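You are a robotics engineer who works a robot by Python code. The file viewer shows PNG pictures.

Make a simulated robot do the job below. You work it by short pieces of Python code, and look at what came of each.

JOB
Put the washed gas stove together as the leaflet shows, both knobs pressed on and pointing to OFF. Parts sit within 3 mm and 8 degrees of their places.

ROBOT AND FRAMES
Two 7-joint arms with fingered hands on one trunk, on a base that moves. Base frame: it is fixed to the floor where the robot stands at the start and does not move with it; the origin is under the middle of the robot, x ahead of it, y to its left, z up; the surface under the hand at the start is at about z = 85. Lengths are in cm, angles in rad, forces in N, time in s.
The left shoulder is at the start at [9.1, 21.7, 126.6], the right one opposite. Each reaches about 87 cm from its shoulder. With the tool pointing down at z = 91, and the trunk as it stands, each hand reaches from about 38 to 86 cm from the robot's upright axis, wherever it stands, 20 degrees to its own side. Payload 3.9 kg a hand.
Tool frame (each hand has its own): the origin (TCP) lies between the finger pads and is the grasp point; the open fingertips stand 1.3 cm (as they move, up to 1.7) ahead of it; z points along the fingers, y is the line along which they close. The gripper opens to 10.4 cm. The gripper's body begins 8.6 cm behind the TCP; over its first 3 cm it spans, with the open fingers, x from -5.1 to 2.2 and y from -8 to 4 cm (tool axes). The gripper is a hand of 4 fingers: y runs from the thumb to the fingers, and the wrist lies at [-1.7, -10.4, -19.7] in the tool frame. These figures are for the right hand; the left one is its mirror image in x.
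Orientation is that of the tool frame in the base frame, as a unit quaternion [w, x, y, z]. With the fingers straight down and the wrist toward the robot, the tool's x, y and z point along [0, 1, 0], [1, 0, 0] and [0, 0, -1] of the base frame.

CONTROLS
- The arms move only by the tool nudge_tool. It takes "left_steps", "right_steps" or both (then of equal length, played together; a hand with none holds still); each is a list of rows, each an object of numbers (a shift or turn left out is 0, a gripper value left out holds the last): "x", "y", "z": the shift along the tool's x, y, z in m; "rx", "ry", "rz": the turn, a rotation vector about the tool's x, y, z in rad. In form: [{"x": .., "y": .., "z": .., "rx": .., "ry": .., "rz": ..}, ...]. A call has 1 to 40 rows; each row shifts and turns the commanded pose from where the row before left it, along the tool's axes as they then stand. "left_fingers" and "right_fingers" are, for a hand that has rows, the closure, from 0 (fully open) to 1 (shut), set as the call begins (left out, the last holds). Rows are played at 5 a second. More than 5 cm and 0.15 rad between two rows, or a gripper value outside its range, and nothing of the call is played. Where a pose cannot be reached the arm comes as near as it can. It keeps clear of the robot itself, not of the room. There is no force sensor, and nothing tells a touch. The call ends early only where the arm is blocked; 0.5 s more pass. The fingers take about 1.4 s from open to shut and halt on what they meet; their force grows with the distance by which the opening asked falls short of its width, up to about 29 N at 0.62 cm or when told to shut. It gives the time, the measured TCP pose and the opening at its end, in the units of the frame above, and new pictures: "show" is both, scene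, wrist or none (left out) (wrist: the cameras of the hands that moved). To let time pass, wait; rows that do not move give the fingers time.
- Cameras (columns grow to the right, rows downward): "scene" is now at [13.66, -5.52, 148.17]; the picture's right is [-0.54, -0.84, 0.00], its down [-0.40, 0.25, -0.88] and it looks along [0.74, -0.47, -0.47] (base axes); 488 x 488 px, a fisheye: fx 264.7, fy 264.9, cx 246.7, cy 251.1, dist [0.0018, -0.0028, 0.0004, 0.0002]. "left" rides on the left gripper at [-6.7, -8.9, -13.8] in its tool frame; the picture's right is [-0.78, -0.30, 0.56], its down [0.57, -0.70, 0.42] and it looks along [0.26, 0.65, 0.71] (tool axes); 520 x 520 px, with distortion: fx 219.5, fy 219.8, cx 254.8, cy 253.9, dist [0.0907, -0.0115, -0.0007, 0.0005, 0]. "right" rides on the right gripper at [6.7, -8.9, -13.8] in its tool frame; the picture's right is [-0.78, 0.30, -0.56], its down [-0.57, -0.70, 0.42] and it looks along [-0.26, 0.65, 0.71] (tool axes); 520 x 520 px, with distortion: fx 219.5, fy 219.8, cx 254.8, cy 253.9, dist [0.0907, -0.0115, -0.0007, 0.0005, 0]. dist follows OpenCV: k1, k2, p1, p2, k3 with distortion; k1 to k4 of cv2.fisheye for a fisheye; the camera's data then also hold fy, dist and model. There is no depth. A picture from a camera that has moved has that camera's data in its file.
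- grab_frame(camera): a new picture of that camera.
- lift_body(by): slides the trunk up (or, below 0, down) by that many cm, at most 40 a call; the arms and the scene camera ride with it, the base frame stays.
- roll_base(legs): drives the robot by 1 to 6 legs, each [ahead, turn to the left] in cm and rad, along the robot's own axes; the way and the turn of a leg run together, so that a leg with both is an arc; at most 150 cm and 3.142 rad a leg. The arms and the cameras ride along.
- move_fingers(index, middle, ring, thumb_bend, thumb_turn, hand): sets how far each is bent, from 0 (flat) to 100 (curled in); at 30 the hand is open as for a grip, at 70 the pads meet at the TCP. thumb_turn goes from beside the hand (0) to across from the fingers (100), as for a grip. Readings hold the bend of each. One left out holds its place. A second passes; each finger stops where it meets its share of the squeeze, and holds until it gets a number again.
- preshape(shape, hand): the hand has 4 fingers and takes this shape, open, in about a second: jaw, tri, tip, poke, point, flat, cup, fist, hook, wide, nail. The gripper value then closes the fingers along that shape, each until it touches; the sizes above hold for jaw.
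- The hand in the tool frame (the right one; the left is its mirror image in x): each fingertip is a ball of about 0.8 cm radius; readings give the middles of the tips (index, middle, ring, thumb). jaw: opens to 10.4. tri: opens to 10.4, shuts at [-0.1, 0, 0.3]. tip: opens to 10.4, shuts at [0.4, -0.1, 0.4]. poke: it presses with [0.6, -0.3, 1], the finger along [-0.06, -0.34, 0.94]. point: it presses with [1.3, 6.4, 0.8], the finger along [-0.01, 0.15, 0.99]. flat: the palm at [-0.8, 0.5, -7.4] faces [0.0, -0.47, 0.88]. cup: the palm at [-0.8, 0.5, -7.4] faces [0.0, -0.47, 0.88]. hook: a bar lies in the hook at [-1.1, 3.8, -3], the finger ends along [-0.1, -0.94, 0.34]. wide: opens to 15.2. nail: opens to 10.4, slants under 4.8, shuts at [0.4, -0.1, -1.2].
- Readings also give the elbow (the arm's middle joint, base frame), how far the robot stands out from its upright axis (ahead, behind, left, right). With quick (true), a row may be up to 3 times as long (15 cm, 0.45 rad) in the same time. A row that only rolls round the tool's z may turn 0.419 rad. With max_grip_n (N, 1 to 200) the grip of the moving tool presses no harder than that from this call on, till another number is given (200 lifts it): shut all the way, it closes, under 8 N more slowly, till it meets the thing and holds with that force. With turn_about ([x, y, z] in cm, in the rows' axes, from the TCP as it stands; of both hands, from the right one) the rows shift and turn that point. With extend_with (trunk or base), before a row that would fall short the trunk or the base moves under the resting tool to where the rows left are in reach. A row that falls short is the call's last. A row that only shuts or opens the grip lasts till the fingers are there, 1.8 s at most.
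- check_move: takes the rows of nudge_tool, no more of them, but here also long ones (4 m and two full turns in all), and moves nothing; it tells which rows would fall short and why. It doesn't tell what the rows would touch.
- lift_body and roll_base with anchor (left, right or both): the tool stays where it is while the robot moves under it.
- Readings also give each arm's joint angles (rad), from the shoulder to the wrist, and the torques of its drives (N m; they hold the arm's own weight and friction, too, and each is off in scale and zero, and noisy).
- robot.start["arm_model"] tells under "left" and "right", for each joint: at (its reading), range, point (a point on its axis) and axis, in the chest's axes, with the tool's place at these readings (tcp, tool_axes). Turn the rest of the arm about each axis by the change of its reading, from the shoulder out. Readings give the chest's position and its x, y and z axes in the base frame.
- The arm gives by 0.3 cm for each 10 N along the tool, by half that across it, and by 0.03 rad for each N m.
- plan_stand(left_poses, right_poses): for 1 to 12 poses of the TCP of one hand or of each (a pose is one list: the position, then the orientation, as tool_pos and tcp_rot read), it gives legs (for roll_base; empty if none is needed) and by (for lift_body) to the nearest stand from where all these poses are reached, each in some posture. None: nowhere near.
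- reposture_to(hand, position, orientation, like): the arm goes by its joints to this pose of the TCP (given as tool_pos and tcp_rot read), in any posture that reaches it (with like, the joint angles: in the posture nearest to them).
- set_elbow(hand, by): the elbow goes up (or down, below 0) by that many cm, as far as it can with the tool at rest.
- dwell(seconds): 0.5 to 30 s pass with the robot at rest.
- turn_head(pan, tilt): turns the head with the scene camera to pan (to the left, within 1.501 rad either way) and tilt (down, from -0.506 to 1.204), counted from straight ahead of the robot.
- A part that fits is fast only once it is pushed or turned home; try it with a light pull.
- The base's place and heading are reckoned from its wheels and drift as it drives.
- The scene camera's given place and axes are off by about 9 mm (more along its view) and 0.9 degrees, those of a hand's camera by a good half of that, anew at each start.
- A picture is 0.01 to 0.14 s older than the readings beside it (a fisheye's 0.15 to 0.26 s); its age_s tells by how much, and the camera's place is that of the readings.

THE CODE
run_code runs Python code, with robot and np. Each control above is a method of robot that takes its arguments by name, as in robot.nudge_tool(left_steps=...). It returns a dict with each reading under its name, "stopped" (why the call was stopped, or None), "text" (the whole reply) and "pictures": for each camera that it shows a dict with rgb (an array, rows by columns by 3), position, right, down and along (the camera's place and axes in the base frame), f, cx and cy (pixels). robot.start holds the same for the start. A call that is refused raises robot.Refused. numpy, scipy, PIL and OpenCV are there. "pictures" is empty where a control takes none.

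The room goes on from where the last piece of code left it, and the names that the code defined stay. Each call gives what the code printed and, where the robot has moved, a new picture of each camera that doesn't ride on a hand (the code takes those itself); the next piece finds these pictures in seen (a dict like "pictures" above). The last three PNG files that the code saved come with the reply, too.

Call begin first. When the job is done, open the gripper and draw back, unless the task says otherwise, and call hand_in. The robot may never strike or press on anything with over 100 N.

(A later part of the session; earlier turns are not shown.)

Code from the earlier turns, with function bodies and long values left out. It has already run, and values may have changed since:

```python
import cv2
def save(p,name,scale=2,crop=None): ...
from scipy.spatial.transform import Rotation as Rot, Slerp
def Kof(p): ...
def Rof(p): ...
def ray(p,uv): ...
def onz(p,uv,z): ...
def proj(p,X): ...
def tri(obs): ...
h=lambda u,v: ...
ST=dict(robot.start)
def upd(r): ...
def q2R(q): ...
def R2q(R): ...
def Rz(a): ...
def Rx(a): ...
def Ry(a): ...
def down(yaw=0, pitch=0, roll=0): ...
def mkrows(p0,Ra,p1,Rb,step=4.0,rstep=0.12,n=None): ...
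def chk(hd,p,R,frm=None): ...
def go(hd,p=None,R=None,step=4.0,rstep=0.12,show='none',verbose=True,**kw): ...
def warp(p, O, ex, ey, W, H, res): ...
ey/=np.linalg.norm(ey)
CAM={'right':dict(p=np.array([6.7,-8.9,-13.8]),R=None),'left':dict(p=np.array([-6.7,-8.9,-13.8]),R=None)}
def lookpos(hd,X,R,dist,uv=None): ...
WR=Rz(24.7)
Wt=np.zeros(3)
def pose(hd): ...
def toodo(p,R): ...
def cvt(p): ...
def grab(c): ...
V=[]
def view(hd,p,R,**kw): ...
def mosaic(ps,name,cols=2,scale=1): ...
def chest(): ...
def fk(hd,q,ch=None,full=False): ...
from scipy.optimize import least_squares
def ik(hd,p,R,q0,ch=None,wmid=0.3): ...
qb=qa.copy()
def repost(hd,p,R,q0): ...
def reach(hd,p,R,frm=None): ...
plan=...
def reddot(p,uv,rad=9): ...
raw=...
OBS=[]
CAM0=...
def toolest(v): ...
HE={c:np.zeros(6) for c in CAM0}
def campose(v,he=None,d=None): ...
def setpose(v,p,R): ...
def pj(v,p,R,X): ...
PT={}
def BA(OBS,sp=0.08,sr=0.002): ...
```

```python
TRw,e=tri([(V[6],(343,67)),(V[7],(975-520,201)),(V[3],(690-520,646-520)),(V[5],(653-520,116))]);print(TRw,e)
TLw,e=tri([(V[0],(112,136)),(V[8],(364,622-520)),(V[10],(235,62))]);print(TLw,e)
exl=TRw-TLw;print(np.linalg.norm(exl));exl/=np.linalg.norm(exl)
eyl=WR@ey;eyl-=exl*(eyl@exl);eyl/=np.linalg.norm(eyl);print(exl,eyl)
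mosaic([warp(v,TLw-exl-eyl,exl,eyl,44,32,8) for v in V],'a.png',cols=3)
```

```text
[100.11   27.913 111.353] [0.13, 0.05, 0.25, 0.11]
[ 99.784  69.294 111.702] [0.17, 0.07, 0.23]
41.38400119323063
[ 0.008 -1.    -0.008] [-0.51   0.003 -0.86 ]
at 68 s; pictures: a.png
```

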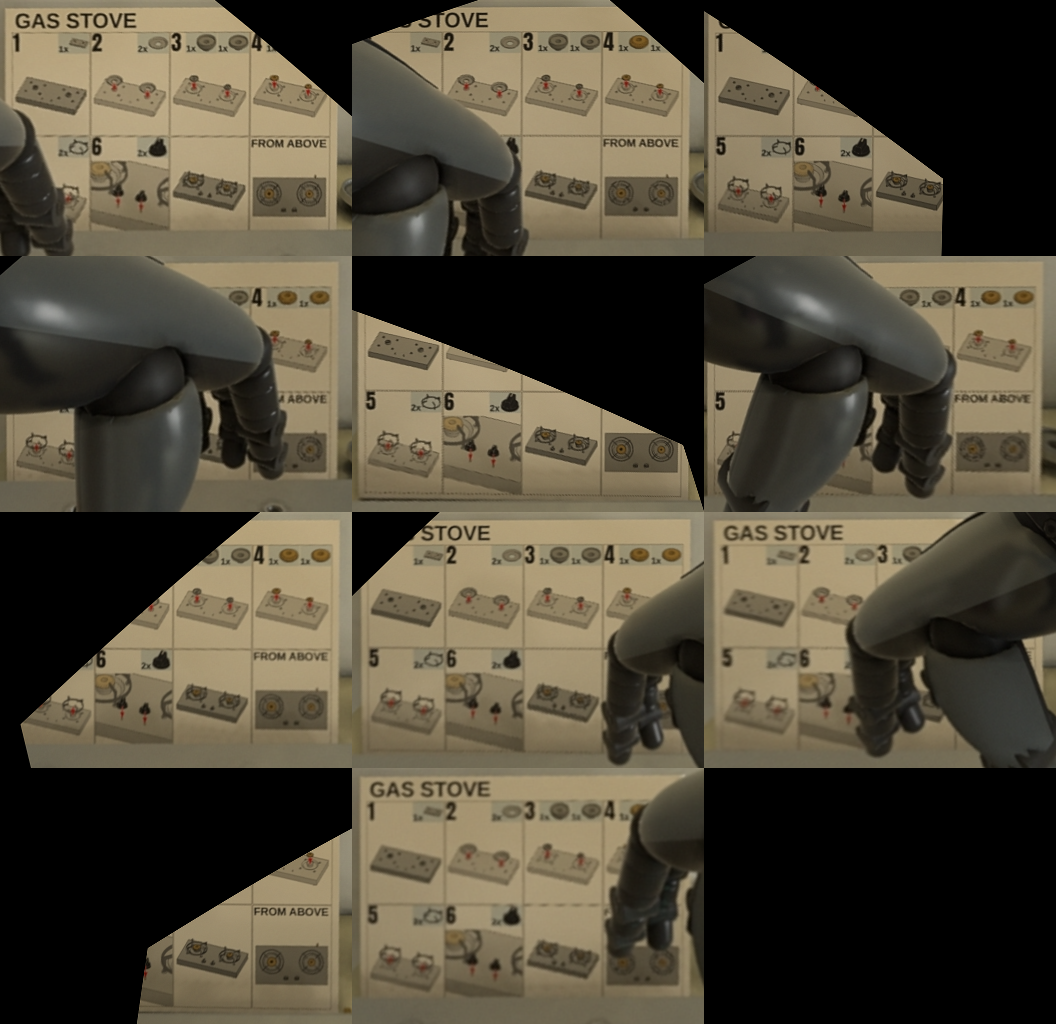

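```python
def gray(a): return cv2.GaussianBlur(cv2.cvtColor(a,cv2.COLOR_RGB2GRAY).astype('f4'),(0,0),1.0)
FE={}  # name: (ex,ey,half,res,template)
def patch(v,X,e1,e2,half,res): return warp(v,X-half*e1-half*e2,e1,e2,2*half,2*half,res)
def addfe(name,X,e1,e2,half,res,v):
    PT[name]=np.array(X,float);FE[name]=(e1,e2,half,res,gray(patch(v,PT[name],e1,e2,half,res)))
def match(v,name,search=1.0,thr=0.85):
    e1,e2,half,res,T=FE[name];X=PT[name]
    c=(X-v['position'])@Rof(v)
    if c[2]<3 or np.hypot(c[0],c[1])/c[2]>1.7: return None
    uv=proj(v,X)
    if min(uv)<8 or max(uv)>v['rgb'].shape[0]-8: return None
    I=gray(patch(v,X,e1,e2,half+search,res))
    m=cv2.matchTemplate(I,T,cv2.TM_CCOEFF_NORMED);j,i=np.unravel_index(m.argmax(),m.shape)
    if m[j,i]<thr or j in(0,m.shape[0]-1) or i in(0,m.shape[1]-1): return None
    dx=(m[j,i-1]-m[j,i+1])/(2*(m[j,i-1]-2*m[j,i]+m[j,i+1]));dy=(m[j-1,i]-m[j+1,i])/(2*(m[j-1,i]-2*m[j,i]+m[j+1,i]))
    off=np.array([i+dx,j+dy])/res-search
    return proj(v,X+off[0]*e1+off[1]*e2),m[j,i]
O=TLw-exl-eyl
for k,(px,py,vi) in enumerate([(35,21,0),(85,21,0),(50,96,0),(92,44,0),(115,85,0),(148,92,0),(172,44,0),(220,43,0),(196,88,0),(226,95,0),(270,88,6),(305,95,6),(256,44,6),(305,43,6),(272,145,6),(310,145,6),(270,195,6),(308,195,6),(193,182,6),(226,190,6),(158,149,6),(100,148,0),(118,192,2),(140,198,2),(35,190,2),(65,194,2),(20,147,2),(76,148,2)]):
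    addfe('lf%d'%k,O+exl*px/8+eyl*py/8,exl,eyl,2.0,10,V[vi])
E1,E2=np.array([0,-1.,0]),np.array([-1.,0,0])
addfe('offL',[58.5,51.6,92.55],E1,E2,1.5,14,V[1]);addfe('offR',[58.55,43.2,92.55],E1,E2,1.5,14,V[1])
OB2=[]
for i,v in enumerate(V):
    for k in FE:
        m=match(v,k)
        if m: OB2.append((i,k,m[0],0.3))
cnt={k:sum(o[1]==k for o in OB2) for k in FE};print(cnt)
OB2=[o for o in OB2 if cnt[o[1]]>=3]
BA(OBS+OB2)
for k in PT:
    if not k.startswith('lf'): print(k,PT[k])
```

```text
{'lf0': 3, 'lf1': 3, 'lf2': 6, 'lf3': 5, 'lf4': 5, 'lf5': 4, 'lf6': 5, 'lf7': 5, 'lf8': 5, 'lf9': 5, 'lf10': 5, 'lf11': 4, 'lf12': 6, 'lf13': 4, 'lf14': 5, 'lf15': 6, 'lf16': 6, 'lf17': 6, 'lf18': 8, 'lf19': 8, 'lf20': 6, 'lf21': 6, 'lf22': 7, 'lf23': 6, 'lf24': 6, 'lf25': 6, 'lf26': 6, 'lf27': 6, 'offL': 5, 'offR': 7}
HE left [ 0.501  0.578  0.376  0.196 -0.055  0.199] sd [0.071 0.074 0.154 0.104 0.093 0.155]
HE right [ 0.094 -0.665 -0.529 -0.38   0.028 -0.03 ] sd [0.084 0.088 0.165 0.122 0.1   0.161]
0 32 rms 0.14 [ 0.016  0.019  0.037  0.041 -0.056 -0.013]
1 28 rms 0.22 [-0.059 -0.038  0.016 -0.016  0.021 -0.038]
2 15 rms 0.22 [-0.     0.018 -0.001 -0.081  0.031  0.015]
3 14 rms 0.25 [-0.001  0.008 -0.025  0.001  0.026  0.046]
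4 22 rms 0.26 [-0.024  0.025 -0.072  0.044  0.008 -0.07 ]
5 22 rms 0.27 [ 0.023 -0.026  0.038 -0.019  0.025  0.031]
6 20 rms 0.14 [ 0.035  0.054  0.027  0.006 -0.048  0.067]
7 31 rms 0.28 [ 0.035 -0.018  0.009 -0.015 -0.006 -0.036]
8 24 rms 0.29 [ 0.016 -0.036 -0.036  0.03  -0.028 -0.026]
9 10 rms 0.44 [ 0.012  0.009  0.038  0.014 -0.036  0.06 ]
10 30 rms 0.17 [-0.053 -0.015 -0.031 -0.013  0.085 -0.059]
LBL [74.485 69.576 92.853]
LBR [74.519 56.469 93.011]
LFL [61.482 69.647 92.653]
LFR [61.446 56.408 93.001]
Lb [55.189 54.609 92.559]
Ls [52.256 51.628 92.586]
RBL [74.572 38.56  93.023]
RBR [74.633 25.52  92.927]
RFL [61.529 38.462 93.055]
RFR [61.613 25.411 92.94 ]
Rb [55.234 46.207 92.542]
Rs [52.293 43.231 92.546]
offL [58.486 51.596 92.531]
offR [58.526 43.193 92.539]
at 68 s; pictures: none, as the robot has not moved
```

```python
def zoom(v,X,half,px=260,up=(0,0,1)):
    # virtual perspective view centred on X, upright
    X=np.array(X,float);d=X-v['position'];d/=np.linalg.norm(d)
    u=np.array(up,float)
    if abs(d@u)>0.97: u=np.array([1.,0,0])
    e1=np.cross(d,u);e1/=np.linalg.norm(e1);e2=np.cross(d,e1)
    return patch(v,X,e1,e2,half,px/(2*half))
def top(v,X,half,px=260): return patch(v,np.array(X,float),E1,E2,half,px/(2*half))
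BRc=np.array([68.09,31.99,92.55]);BLc=np.array([68.0,63.03,92.55])
ims=[zoom(V[i],BRc+[0,0,1],4) for i in (1,3,6,9)]+[zoom(V[i],BLc+[0,0,1],4) for i in (2,5,7,10)]
ims+=[zoom(V[i],[55.25,43.22,93.5],2) for i in (0,3,4,7)]+[zoom(V[i],[55.2,51.6,93.5],2) for i in (0,3,5,1)]
mosaic(ims,'a.png',cols=4)
ims=[zoom(V[i],PT[k],2) for i,k in ((2,'LFR'),(5,'LFL'),(6,'RFL'),(9,'RFL'),(0,'RFL'),(4,'RFL'),(3,'LFR'),(8,'RFR'))]
mosaic(ims,'b.png',cols=4)
```

```text
at 68 s; pictures: a.png, b.png
```

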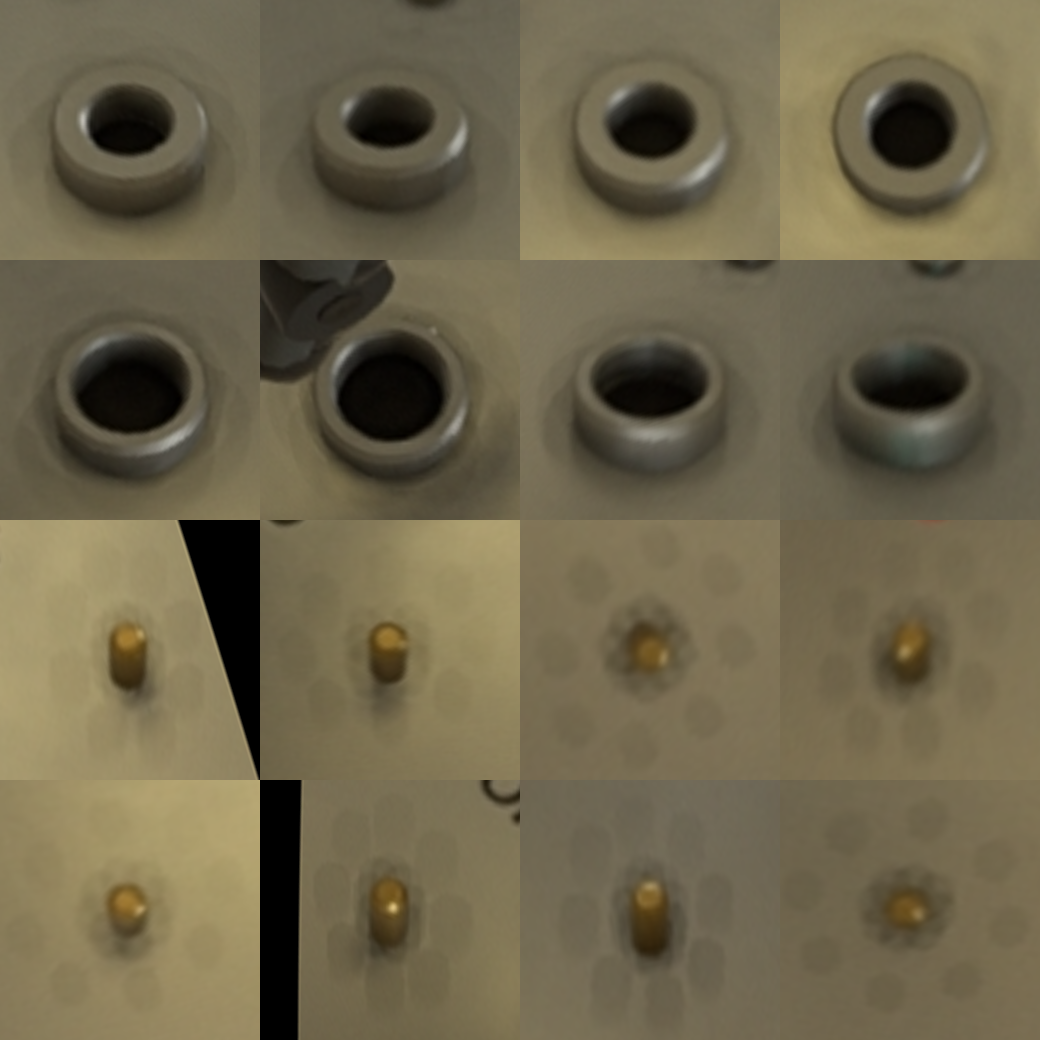

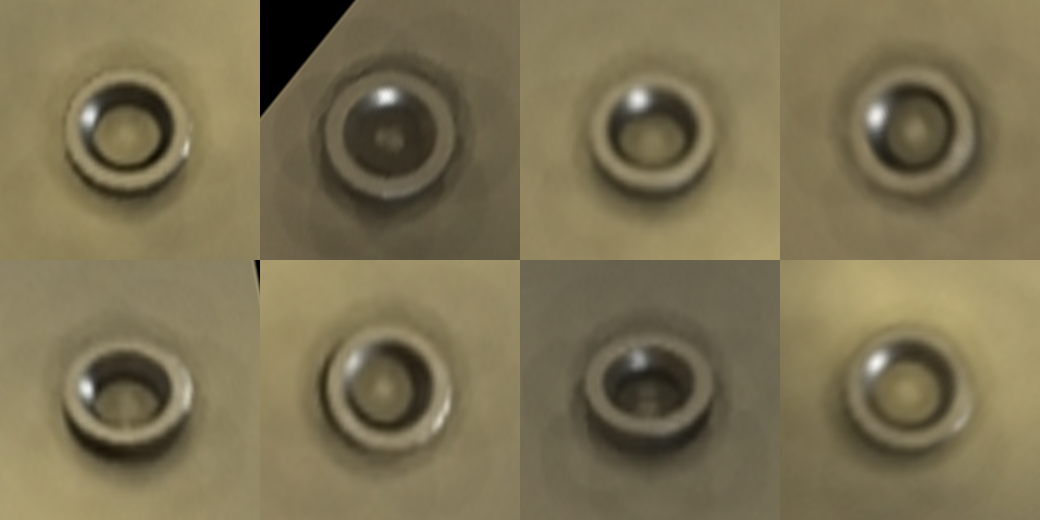

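```python
def fix(v):
    setpose(v,*campose(v)); return v
_grab=grab
def grab(c):
    v=_grab(c)
    return fix(v) if c!='scene' else v
go('right',[62,10,108],down(10))
plan=[([68,5,86],down(0,0),27,(170,250)),([66,0,86],down(-30,-20),26,(150,260)),([62,-5,86],down(30,10),30,(150,280)),([62,-22,86],down(0,-5),27,(170,250)),([66,-12,86],down(-35,15),33,(150,280))]
n0=len(V)
for X,R,d,uv in plan:
    p=lookpos('right',X,R,d,uv);print(p)
    if p[2]>95 and reach('right',p,R): view('right',p,R)
mosaic(V[n0:n0+4],'a.png'); 
if len(V)>n0+4: save(V[-1],'b.png',1.5)
```

```text
right at [ 61.664   9.518 107.71 ] err [-0.336 -0.482 -0.29 ] rot err 0.010 w 10.37 t 69.5
[63.13  -2.967 95.442]
right at [63.297 -2.719 95.87 ] err [0.168 0.248 0.428] rot err 0.010 w 10.37 t 71.1
 view 11 [  6.794  -9.58  -14.336] q [0.468, 1.162, -0.955, 2.471, 0.363, -1.408, 1.36]
[62.275 -8.163 95.788]
right at [62.445 -8.427 95.3  ] err [ 0.17  -0.264 -0.488] rot err 0.006 w 10.37 t 73.4
 view 12 [  6.877  -9.615 -14.389] q [0.442, 1.148, -0.703, 2.363, 0.852, -1.67, 1.623]
[ 61.681 -14.234  99.315]
right at [ 61.636 -14.039  99.36 ] err [-0.045  0.195  0.045] rot err 0.009 w 10.37 t 76.5
 view 13 [  6.854  -9.592 -14.42 ] q [-0.188, 0.243, 0.154, 2.512, 0.679, -1.55, -0.305]
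[ 57.971 -29.967  95.83 ]
right at [ 57.987 -29.894  95.79 ] err [ 0.016  0.073 -0.04 ] rot err 0.006 w 10.37 t 78.6
 view 14 [  6.833  -9.699 -14.37 ] q [-0.194, 0.321, 0.41, 2.34, 0.55, -1.681, -0.094]
[ 55.016 -14.001 101.225]
  NOT in reach [ 55.016 -14.001 101.225] right hand would fall short: row 2, 3 (row 2: the arm would meet the robot's body; short by 5.8 cm and 0.244 rad; the last pose is in reach with the trunk moved by 10.0 cm; with extend_with the robot looks for a place from which the rows are in reach)
at 79 s; pictures: scene, a.png
```

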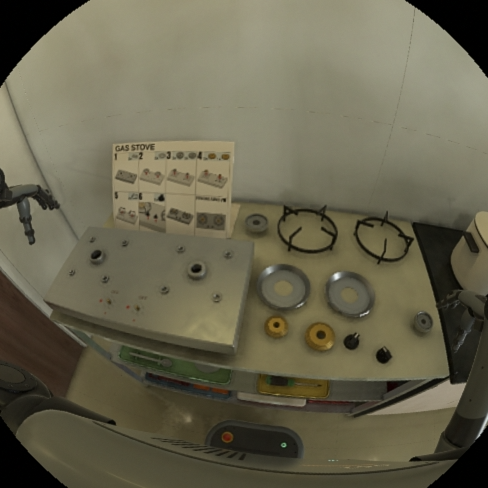

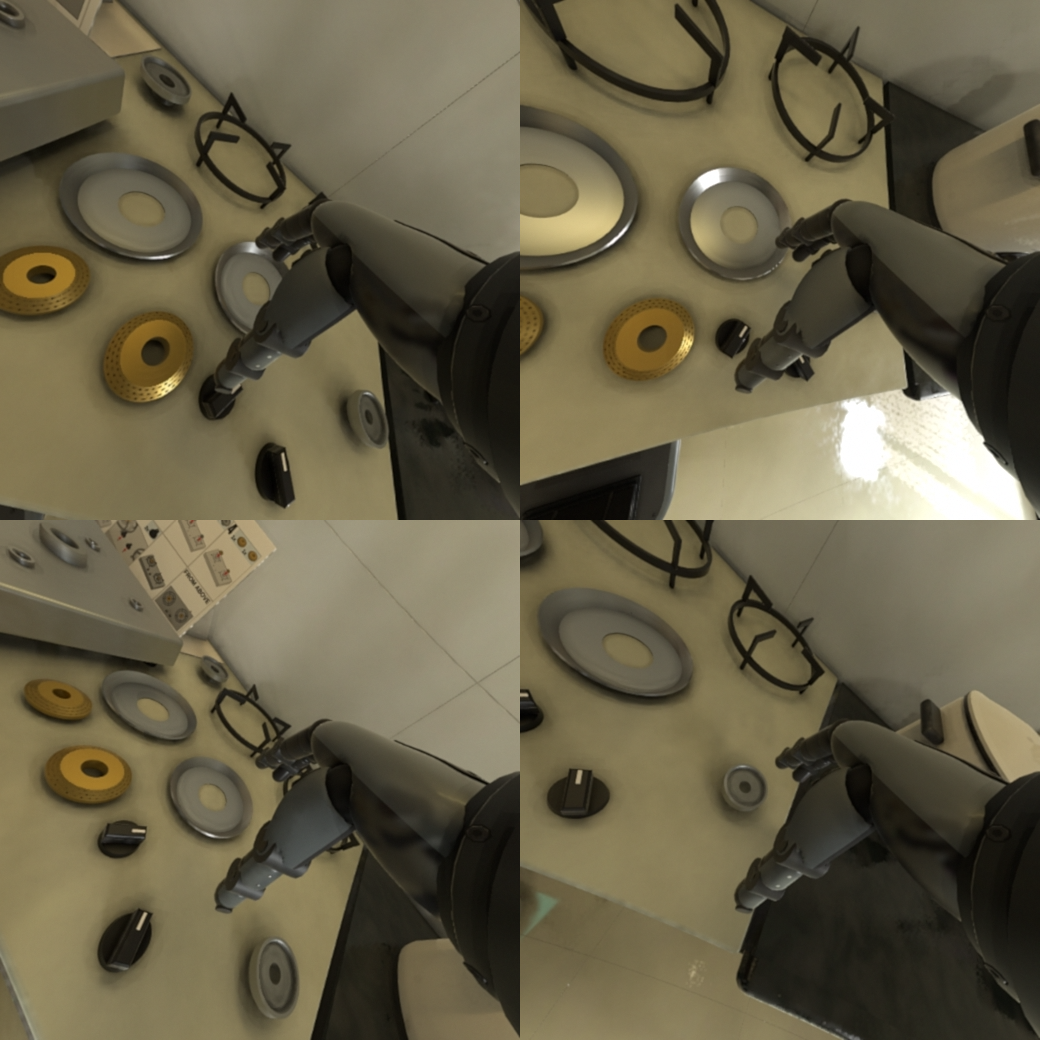

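```python
print(WR@np.array(ST['right_elbow']))
T1,e=tri([(V[11],(142,208)),(V[13],(152,709-520)),(V[12],(545-520,190)),(V[7],(797-520,417))]);print('T1',T1,e)
T2,e=tri([(V[12],(740-520,224)),(V[13],(212,797-520)),(V[14],(626-520,650-520)),(V[6],(346,369))]);print('T2',T2,e)
CS,e=tri([(V[11],(41,274)),(V[13],(61,693-520)),(V[7],(740-520,486)),(V[10],(268,490))]);print('CS',CS,e)
CL,e=tri([(V[11],(155,349)),(V[13],(95,768-520)),(V[12],(651-520,337))]);print('CL',CL,e)
B2,e=tri([(V[11],(370,414)),(V[13],(276,973-520)),(V[14],(745-520,787-520))]);print('B2',B2,e)
B1,e=tri([(V[11],(167,79)),(V[9],(772-520,675-520)),(V[8],(327,897-520)),(V[1],(795-520,72))]);print('B1',B1,e)
ims=[zoom(V[i],T2+[0,0,.5],9,340) for i in (12,13,14)]+[zoom(V[i],T1+[0,0,.5],9,340) for i in (11,13)]+[zoom(V[3],T2+[0,0,.5],9,340)]
ims+=[zoom(V[i],CL-[0,0,.5],5,340) for i in (11,13,6)]
mosaic(ims,'a.png',cols=3)
ims=[zoom(V[i],B2-[0,0,1],5,260) for i in (11,13,14,6)]+[zoom(V[i],B1-[0,0,1],5,260) for i in (11,9,8,13)]
ims+=[zoom(V[i],CS-[0,0,.5],5,260) for i in (11,13,7,3)]
ims+=[zoom(V[i],[54.8,-15.6,87],3.5,260) for i in (11,13,14,6)]
mosaic(ims,'b.png',cols=4)
```

```text
[ 21.457 -20.709  97.71 ]
T1 [71.173 10.176 85.681] [0.33, 0.14, 0.39, 0.29]
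T2 [71.421 -7.633 85.142] [0.17, 0.04, 0.22, 0.09]
CS [59.774 11.338 86.8  ] [0.01, 0.09, 0.05, 0.05]
CL [58.502  0.619 86.728] [0.04, 0.05, 0.04]
B2 [ 63.305 -28.22   87.823] [0.2, 0.02, 0.21]
B1 [92.531 20.821 88.03 ] [0.25, 0.22, 0.09, 0.09]
at 79 s; pictures: a.png, b.png
```

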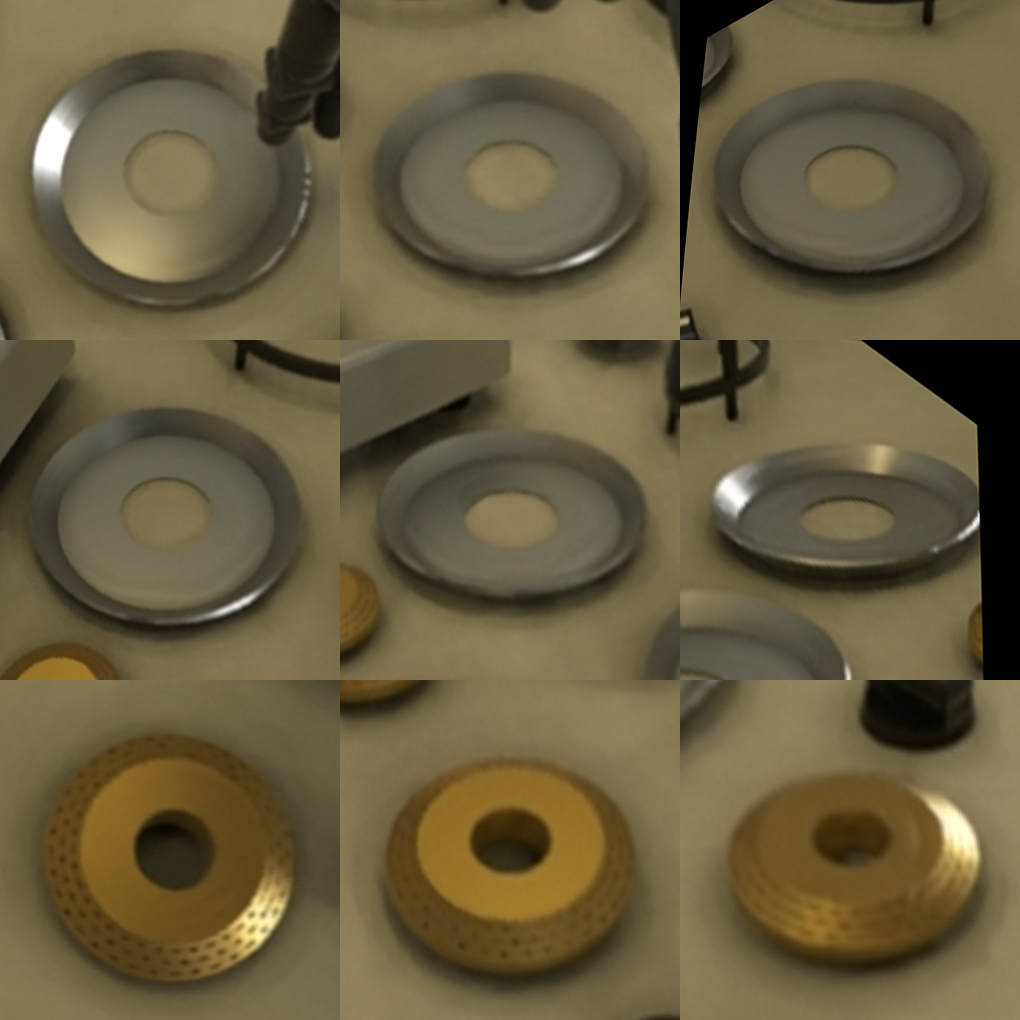

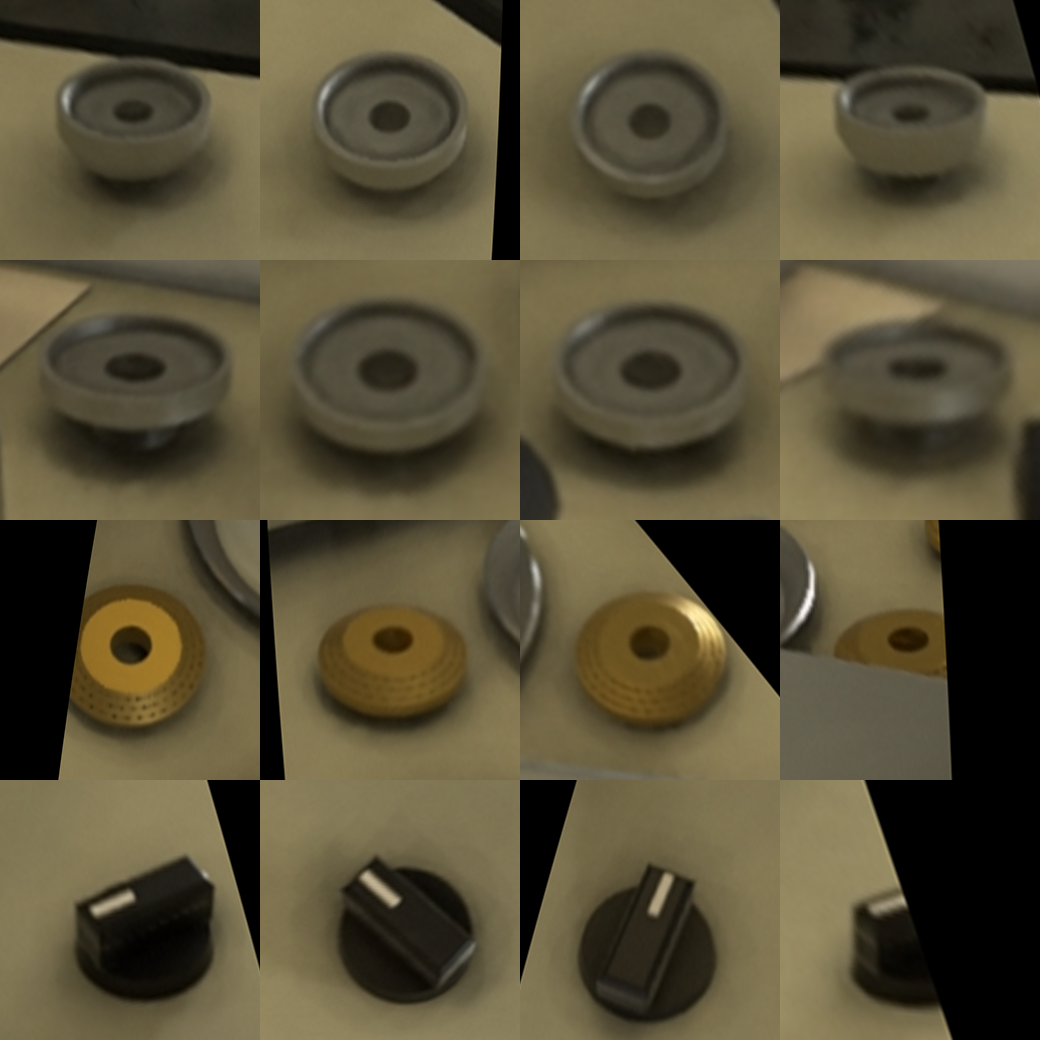

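```python
from scipy.ndimage import map_coordinates, gaussian_filter
def circ(C,r,n=72,a0=0,a1=360,N=None):
    a=np.radians(np.linspace(a0,a1,n,endpoint=False));P_=np.c_[np.cos(a),np.sin(a),np.zeros(n)]*r
    if N is not None:
        N=np.array(N)/np.linalg.norm(N);ax=np.cross([0,0,1],N);s=np.linalg.norm(ax)
        if s>1e-9: P_=Rot.from_rotvec(ax/s*np.arcsin(min(1,s))).apply(P_)
    return P_+np.array(C)
HM={}
def handmask(v,uv):
    return np.zeros(len(uv),bool)
def edges(v,C,r,srch=3.0,n=72,N=None,sel=None,minG=4):
    X=circ(C,r,n,N=N);uv=proj(v,X);tg=np.roll(uv,-1,0)-np.roll(uv,1,0);nr=np.c_[tg[:,1],-tg[:,0]];nr/=np.linalg.norm(nr,axis=1,keepdims=True)
    s=np.arange(-srch,srch+.01,0.2);S_=uv[:,None,:]+s[None,:,None]*nr[:,None,:]
    if 'g' not in v: v['g']=gaussian_filter(v['rgb'].astype('f4'),(0.6,0.6,0))
    prof=np.stack([map_coordinates(v['g'][...,c],[S_[...,1],S_[...,0]],order=3,mode='nearest') for c in range(3)],-1)
    g=np.linalg.norm(np.gradient(prof,0.2,axis=1),axis=2)
    j=g.argmax(1);ok=(j>0)&(j<len(s)-1)&(g.max(1)>minG)&(uv.min(1)>4)&(uv.max(1)<v['rgb'].shape[0]-4)
    if sel is not None: ok&=sel(X,uv)
    return (uv+s[j][:,None]*nr)[ok],nr[ok],np.where(ok)[0]
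def fitc(vs,C,r,free='xyzr',srch=(4,2.5,1.5),n=72,N=None,sel=None,pr=True):
    par=np.r_[C,r,0,0].astype(float)
    if N is not None: par[4:]=np.array(N[:2])/N[2]
    ix=[i for i,c in enumerate('xyzrab') if c in free]
    for sr in srch:
        Es=[edges(v,par[:3],par[3],sr,n,N=[par[4],par[5],1],sel=(lambda X,uv,v=v:sel(v,X,uv)) if sel else None) for v in vs]
        def f(x):
            p=par.copy();p[ix]=x;X=circ(p[:3],p[3],n,N=[p[4],p[5],1])
            return np.concatenate([((proj(v,X)[I]-e)*nr).sum(1) for v,(e,nr,I) in zip(vs,Es)])
        s=least_squares(f,par[ix],loss='cauchy',f_scale=0.4);par[ix]=s.x
    res=s.fun
    if pr: print('  fit',par if 'a' in free else par[:4],'n',len(res),'med %.2f'%np.median(np.abs(res)),'inl %.2f'%np.mean(np.abs(res)<0.6))
    return par
def zoomov(v,X,half,curves,px=340,up=(0,0,1)):
    X=np.array(X,float);d=X-v['position'];D=np.linalg.norm(d);d/=D
    u=np.array(up,float)
    if abs(d@u)>0.97: u=np.array([1.,0,0])
    e1=np.cross(d,u);e1/=np.linalg.norm(e1);e2=np.cross(d,e1);res=px/(2*half)
    im=patch(v,X,e1,e2,half,res).copy()
    cols=[(255,0,0),(0,255,0),(0,160,255),(255,0,255),(255,255,0),(0,255,255)]
    for k,c in enumerate(curves):
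        c=np.atleast_2d(c)-v['position'];c=c*(D/(c@d))[:,None]
        for a,b in zip((c@e1+half)*res-.5,(c@e2+half)*res-.5):
            if abs(a)<5000 and abs(b)<5000: cv2.circle(im,(int(round(a*8)),int(round(b*8))),8,cols[k%6],-1,cv2.LINE_AA,3)
    return im
vs=[V[i] for i in (12,13,14,3,6)]
print('tray2 hole');th=fitc(vs,[71.42,-7.63,85.2],2.45)
print('tray2 floor');tf=fitc(vs,[th[0],th[1],th[2]],5.9,sel=lambda v,X,uv:((X-th[:3])@(th[:3]-v['position'])*np.ones(len(X)))>-30)
print('tray2 rim');tr=fitc(vs,[th[0],th[1],th[2]+1.1],7.2)
ims=[zoomov(v,th[:3]+[0,0,.5],9,[circ(p[:3],p[3],36) for p in(th,tf,tr)]) for v in vs[:4]]
vs=[V[i] for i in (11,12,13,7)]
print('tray1 hole');th1=fitc(vs,[71.17,10.18,85.2],2.45)
print('tray1 rim');tr1=fitc(vs,[th1[0],th1[1],th1[2]+1.1],7.2)
ims+=[zoomov(v,th1[:3]+[0,0,.5],9,[circ(p[:3],p[3],36) for p in(th1,tr1)]) for v in vs[:4]]
mosaic(ims,'a.png',cols=4)
```

```text
tray2 hole
  fit [71.507 -7.487 85.073  2.357] n 313 med 0.32 inl 0.73
tray2 floor
  fit [71.485 -7.665 85.144  5.854] n 173 med 0.26 inl 0.80
tray2 rim
  fit [71.522 -7.675 86.191  7.215] n 316 med 0.29 inl 0.84
tray1 hole
  fit [71.637 10.521 85.048  2.487] n 240 med 0.41 inl 0.62
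tray1 rim
  fit [71.587 10.519 86.318  7.199] n 231 med 0.40 inl 0.76
at 79 s; pictures: a.png
```

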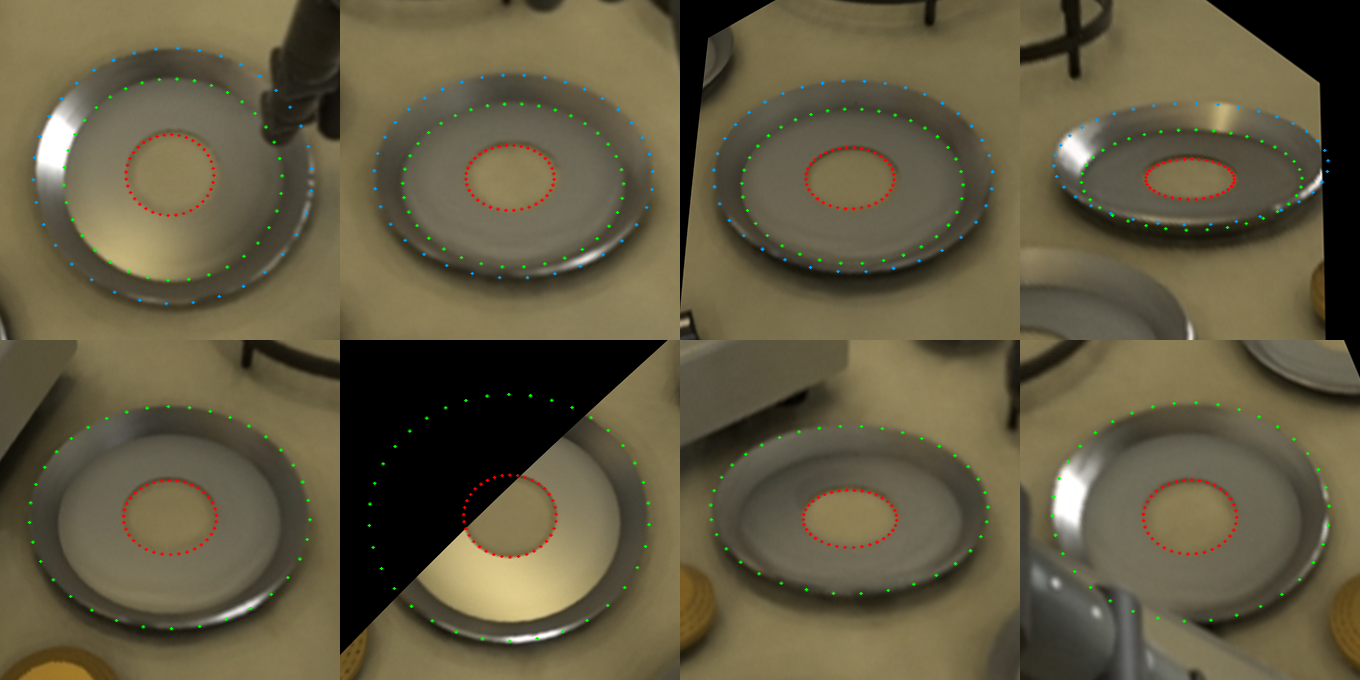

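```python
def state(hd):
    p,R=pose(hd);print(hd,p,'yaw %.1f'%np.degrees(np.arctan2(R[1,1],R[0,1])),'z',R[:,2],'w',ST[hd+'_gripper_width'],'bend',ST[hd+'_bend'],'\n  tips',ST[hd+'_fingertips'],'\n  q',ST[hd+'_joint angles'],'elbow',WR@np.array(ST[hd+'_elbow'])+Wt,'chest z',ST['chest position'][2])
go('right',[71,-8,100],down(5))
r=upd(robot.preshape(shape='wide',hand='right'));state('right')
print(reach('right',[71.5,-7.2,85],down(5)),reach('right',[68,32,94],down(15),frm=[([71,-8,100],down(5)),([68,32,100],down(15))]))
q=np.array(ST['right_joint angles'])
for y in (0,15,90): print(ik('right',np.array([68,32,93.]),down(y),q))
v=grab('right');save(v,'a.png',1.5)
```

```text
right at [ 70.878  -8.049 100.09 ] err [-0.122 -0.049  0.09 ] rot err 0.006 w 10.37 t 81.1
right [ 70.965  -7.998 100.12 ] yaw 5.2 z [ 0.001 -0.005 -1.   ] w 14.92 bend [14.0, 17.0, 14.0, 0.0, 96.0] 
  tips [[1.53, 8.16, -1.43], [-1.14, 8.15, -1.19], [-3.73, 8.09, -1.56], [0.01, -8.28, -1.45]] 
  q [0.213, 0.253, -0.211, 2.194, 0.152, -1.695, 0.3] elbow [ 34.376 -16.825  97.72 ] chest z 124.67
True True
(array([ 1.46 ,  0.133, -1.632,  1.539,  0.769, -1.386,  1.896]), 0.0, 0.53, array([ 54.734,  -3.686, 121.02 ]))
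(array([ 1.341,  0.208, -1.557,  1.6  ,  0.637, -1.279,  1.615]), 0.0, 0.61, array([ 54.645,  -6.741, 118.372]))
(array([ 1.203,  0.283, -1.252,  1.456,  1.374, -0.905, -0.263]), 0.0, 0.68, array([ 54.046,  -9.905, 115.879]))
at 82 s; pictures: scene, a.png
```

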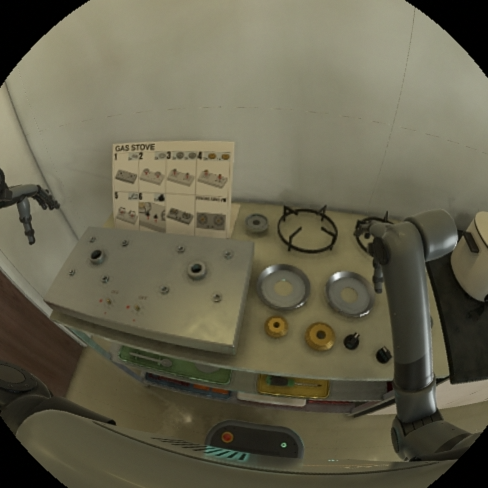

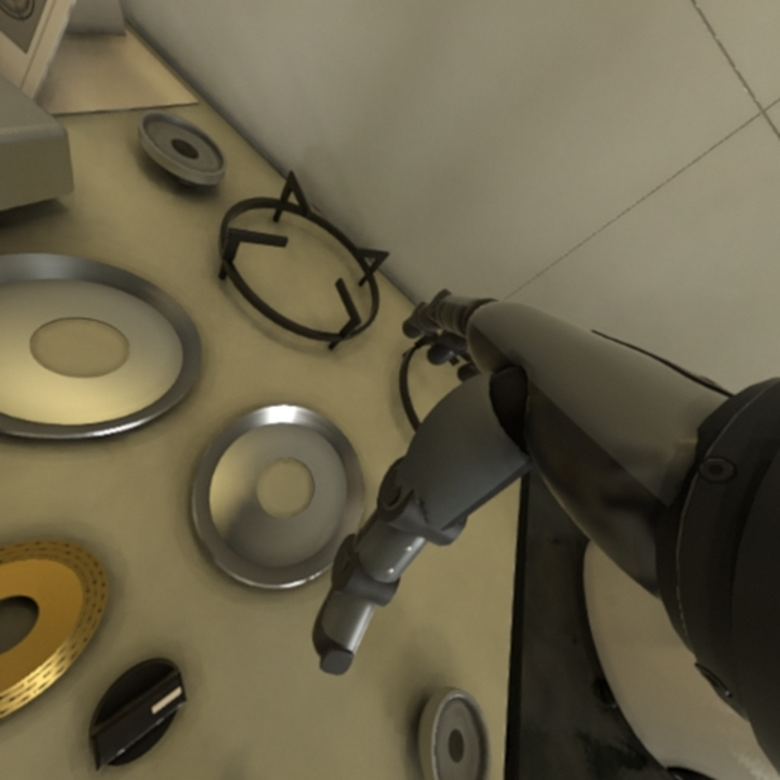

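```python
r=upd(robot.set_elbow(hand='right',by=18));state('right')
for R,d,uv in [(down(-45,20),36,(400,200)),(down(-60,20),36,(370,200)),(down(-50,30),36,(390,250))]:
    p=lookpos('left',[71,-8,95],R,d,uv);print(p,p+R@CAM['left']['p'],reach('left',p,R))
```

```text
right [ 70.942  -8.02  100.12 ] yaw 5.2 z [ 0.001 -0.005 -1.   ] w 15.15 bend [14.0, 16.0, 13.0, 0.0, 96.0] 
  tips [[1.45, 8.28, -1.49], [-1.16, 8.42, -1.27], [-3.69, 8.33, -1.72], [-0.02, -8.42, -1.49]] 
  q [0.471, 1.203, -0.677, 2.297, 0.667, -1.264, 1.028] elbow [ 36.631 -36.183 115.98 ] chest z 124.69
[ 73.778  14.835 105.812] [ 59.857  19.228 115.748] True
[ 76.331  13.725 104.374] [ 64.022  21.571 114.309] True
[ 72.147  11.66  107.972] [ 57.68   18.42  115.508] True
at 84 s; pictures: scene
```

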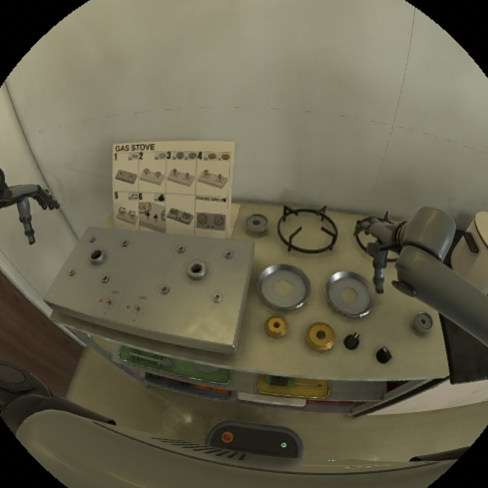

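```python
R=down(-58,32);p=np.array([76,17,104.])
if reach('left',p,R,frm=[([72,40,110],down(-35,15))]):
    go('left',[72,40,110],down(-35,15));v=view('left',p,R);state('left')
    save(v,'a.png',1.5);save(zoom(v,[71,-8,100],15,900),'b.png',1)
```

```text
left at [ 71.807  39.995 110.47 ] err [-0.193 -0.005  0.47 ] rot err 0.003 w 10.35 t 86.4
left at [ 75.817  17.062 103.76 ] err [-0.183  0.062 -0.24 ] rot err 0.004 w 10.35 t 88.4
 view 15 [ -6.162  -8.21  -13.328] q [0.627, 1.112, -0.78, 2.079, 1.326, -0.4, -0.117]
left [ 75.853  17.079 103.75 ] yaw -58.0 z [ 0.283 -0.452 -0.846] w 10.35 bend [30.0, 30.0, 30.0, 30.0, 98.0] 
  tips [[-1.13, 5.91, 0.35], [1.14, 6.03, 0.43], [3.51, 5.96, -0.07], [-0.05, -6.0, 0.1]] 
  q [0.627, 1.112, -0.78, 2.079, 1.326, -0.4, -0.117] elbow [ 40.62   57.307 115.5  ] chest z 124.75
at 89 s; pictures: scene, a.png, b.png
```

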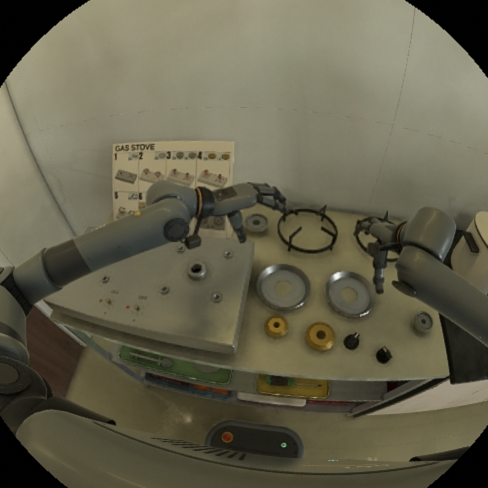

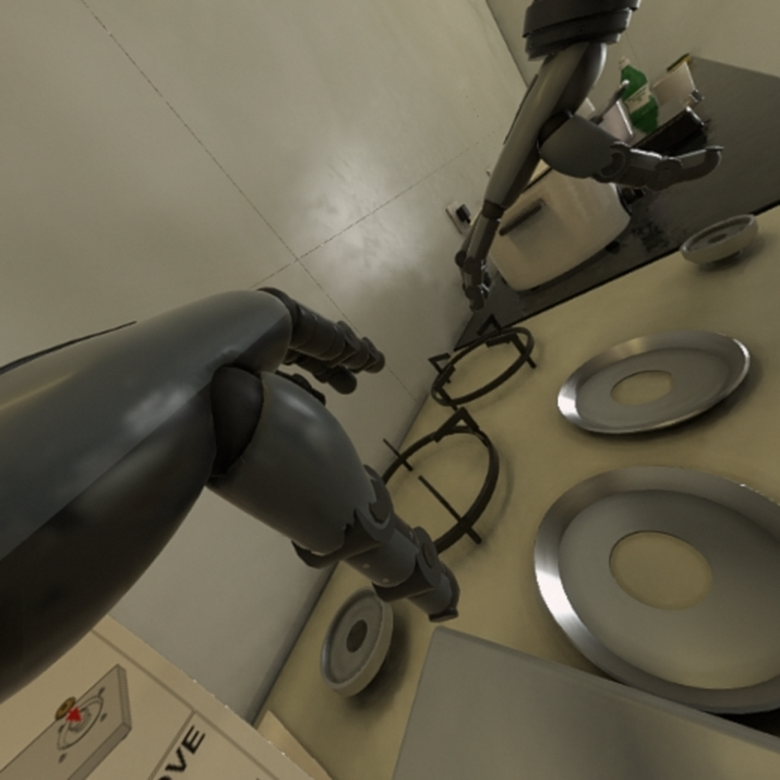

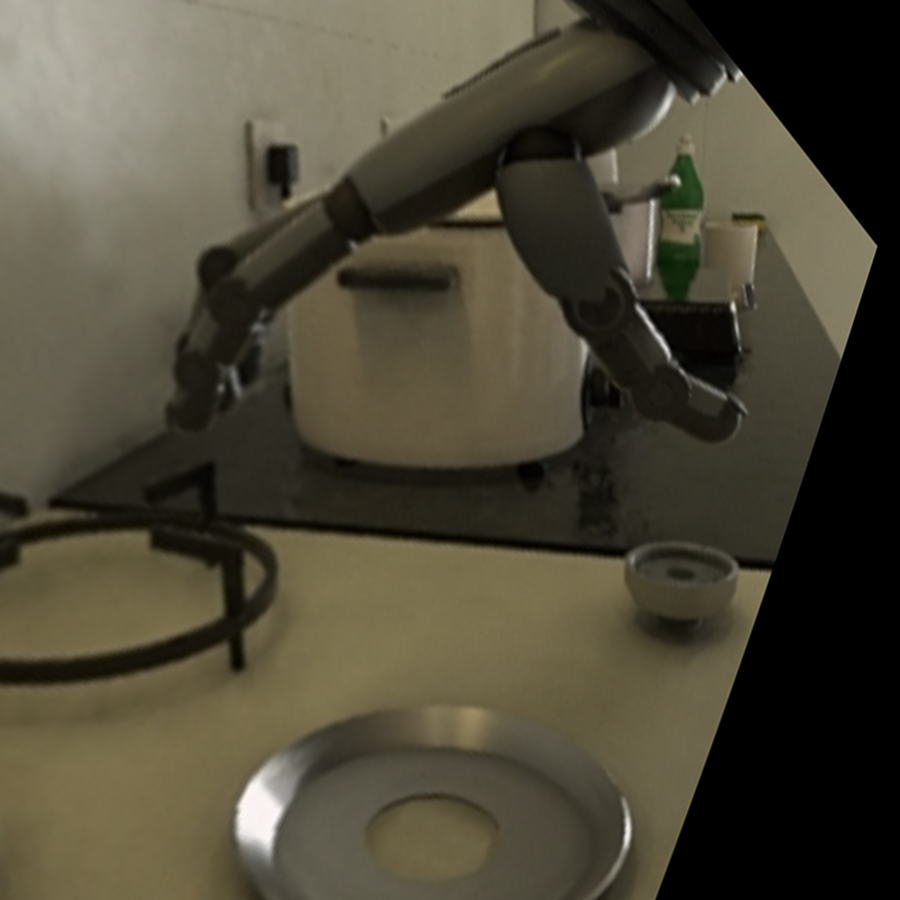

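```python
go('right',[71,-10,96],down(5))
ims=[]
for f,tb in [(15,0),(10,10),(5,15),(0,20),(20,30),(30,40)]:
    r=upd(robot.move_fingers(hand='right',index=f,middle=f,ring=f,thumb_bend=tb,thumb_turn=98))
    r=upd(robot.dwell(seconds=0.5))
    print(f,tb,ST['right_fingertips'],ST['right_gripper_width'])
    v=grab('left');p,R=pose('right')
    ims.append(warp(v,p+R@np.array([0.5,13,-11]),-R[:,1],R[:,2],24,14,22))
mosaic(ims,'a.png',cols=2)
```

```text
right at [ 70.978 -10.204  95.93 ] err [-0.022 -0.204 -0.07 ] rot err 0.006 w 15.15 t 89.9
15 0 [[1.39, 7.7, -0.73], [-1.01, 8.46, -0.25], [-3.64, 7.96, -0.89], [0.48, -7.82, -0.75]] 14.05
10 10 [[1.42, 8.35, -1.14], [-1.14, 9.17, -0.76], [-3.71, 8.57, -1.34], [0.49, -7.59, -0.59]] 14.36
5 15 [[1.64, 9.05, -1.86], [-1.12, 9.82, -1.34], [-3.83, 9.17, -1.82], [0.31, -7.09, -0.36]] 14.93
0 20 [[1.73, 9.57, -2.49], [-1.05, 10.5, -1.97], [-3.9, 9.66, -2.41], [0.35, -6.92, -0.21]] 15.13
20 30 [[1.35, 7.37, -0.38], [-1.13, 7.59, 0.03], [-3.6, 7.27, -0.49], [0.31, -6.02, 0.13]] 11.85
30 40 [[1.19, 5.45, 0.39], [-1.07, 6.08, 0.4], [-3.44, 5.97, 0.01], [0.32, -4.83, 0.25]] 8.89
at 99 s; pictures: scene, a.png
```

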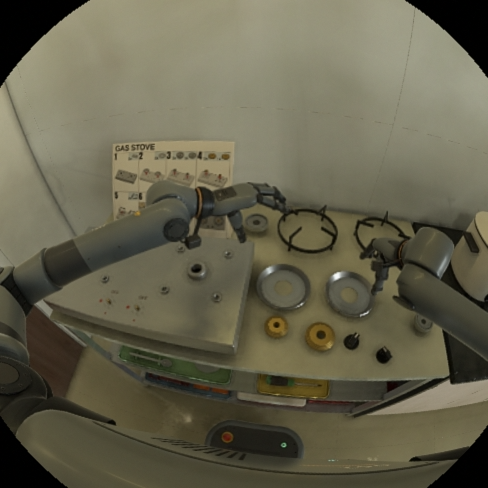

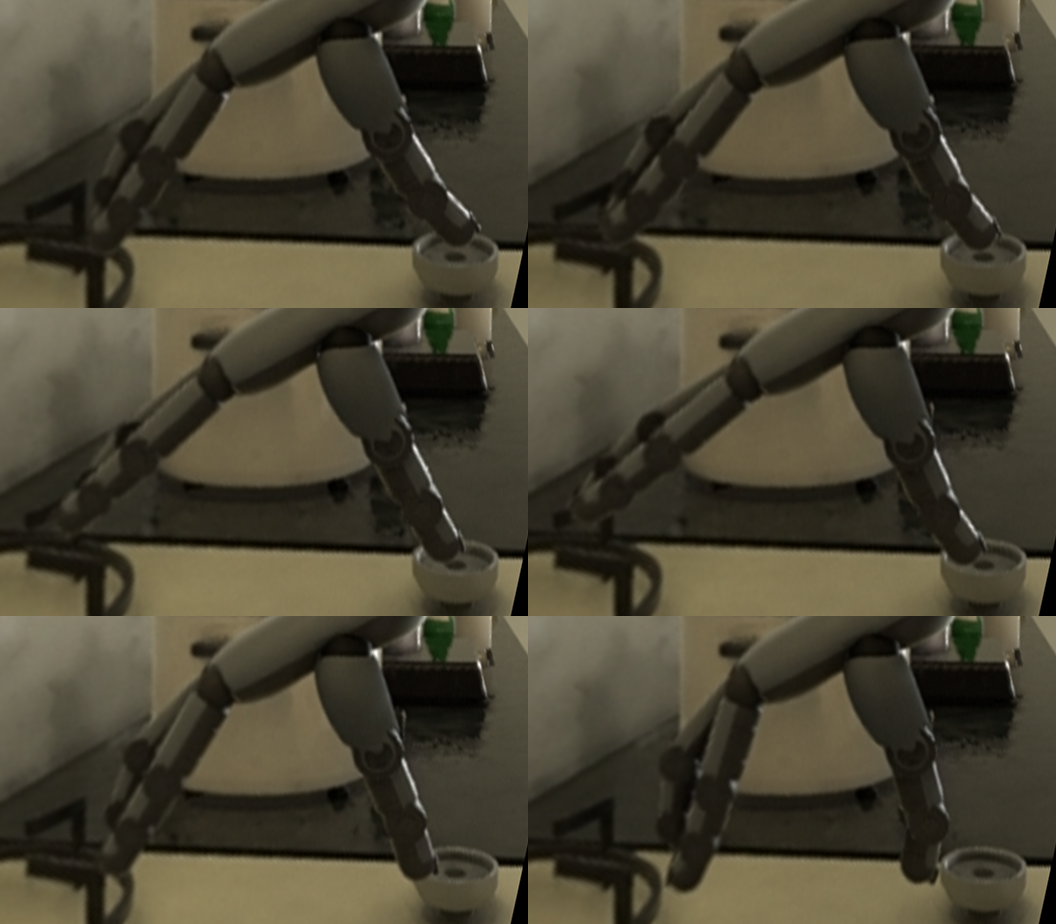

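```python
def grip(hd,c,n=2,show='none',**kw):
    r=upd(robot.nudge_tool(**{hd+'_steps':[dict(x=0.0)]*n,hd+'_fingers':float(c)},show=show,**kw))
    if r['stopped']: print('STOPPED',r['stopped'])
    return r
def side():
    v=grab('left');p,R=pose('right')
    return warp(v,p+R@np.array([0.5,10,-10]),-R[:,1],R[:,2],18,13,25)
ims=[]
for sh,cs in [('nail',[0.45,0.55,0.7,0.9]),('tip',[0.55,0.9]),('jaw',[0.9]),('hook',[0,0.5])]:
    upd(robot.preshape(shape=sh,hand='right'))
    for c in cs:
        grip('right',c,4);print(sh,c,ST['right_gripper_width'],ST['right_fingertips'],ST['right_bend']);ims.append(side())
mosaic(ims,'a.png',cols=3)
```

```text
nail 0.45 5.73 [[0.95, 3.53, -0.53], [-1.17, -0.32, -4.63], [-3.0, -0.7, -5.39], [0.03, -3.65, -0.74]] [54.0, 93.0, 95.0, 40.0, 100.0]
nail 0.55 4.57 [[1.01, 3.04, -1.19], [-1.17, -0.32, -4.63], [-3.0, -0.7, -5.39], [0.13, -3.2, -1.25]] [62.0, 93.0, 95.0, 40.0, 100.0]
nail 0.7 3.2 [[0.94, 2.26, -1.18], [-1.17, -0.32, -4.63], [-3.0, -0.7, -5.39], [0.14, -2.45, -1.28]] [70.0, 93.0, 95.0, 50.0, 100.0]
nail 0.9 0.99 [[0.78, 1.18, -1.2], [-1.17, -0.32, -4.63], [-3.0, -0.7, -5.39], [0.0, -1.43, -1.32]] [74.0, 93.0, 95.0, 50.0, 100.0]
tip 0.55 4.64 [[1.1, 2.98, 0.47], [-1.17, -0.32, -4.63], [-3.0, -0.7, -5.39], [0.07, -3.21, 0.23]] [53.0, 93.0, 95.0, 53.0, 100.0]
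tip 0.9 0.75 [[0.79, 1.19, 0.45], [-1.05, -0.37, -4.52], [-3.0, -0.7, -5.39], [-0.05, -1.35, 0.33]] [66.0, 93.0, 95.0, 67.0, 100.0]
jaw 0.9 0.82 [[0.79, 1.35, 0.35], [-1.04, 1.26, 0.4], [-3.06, 1.34, -0.01], [0.02, -1.34, 0.32]] [66.0, 66.0, 66.0, 67.0, 100.0]
hook 0 3.98 [[1.05, 3.27, -1.62], [-1.07, 3.65, -0.97], [-3.32, 3.15, -1.56], [4.94, 4.82, -4.12]] [60.0, 53.0, 58.0, 77.0, 14.0]
hook 0.5 2.0 [[0.88, 1.05, -3.12], [-1.12, 1.32, -2.72], [-3.09, 0.9, -3.34], [5.06, 4.79, -4.26]] [81.0, 79.0, 80.0, 78.0, 13.0]
at 120 s; pictures: scene, a.png
```

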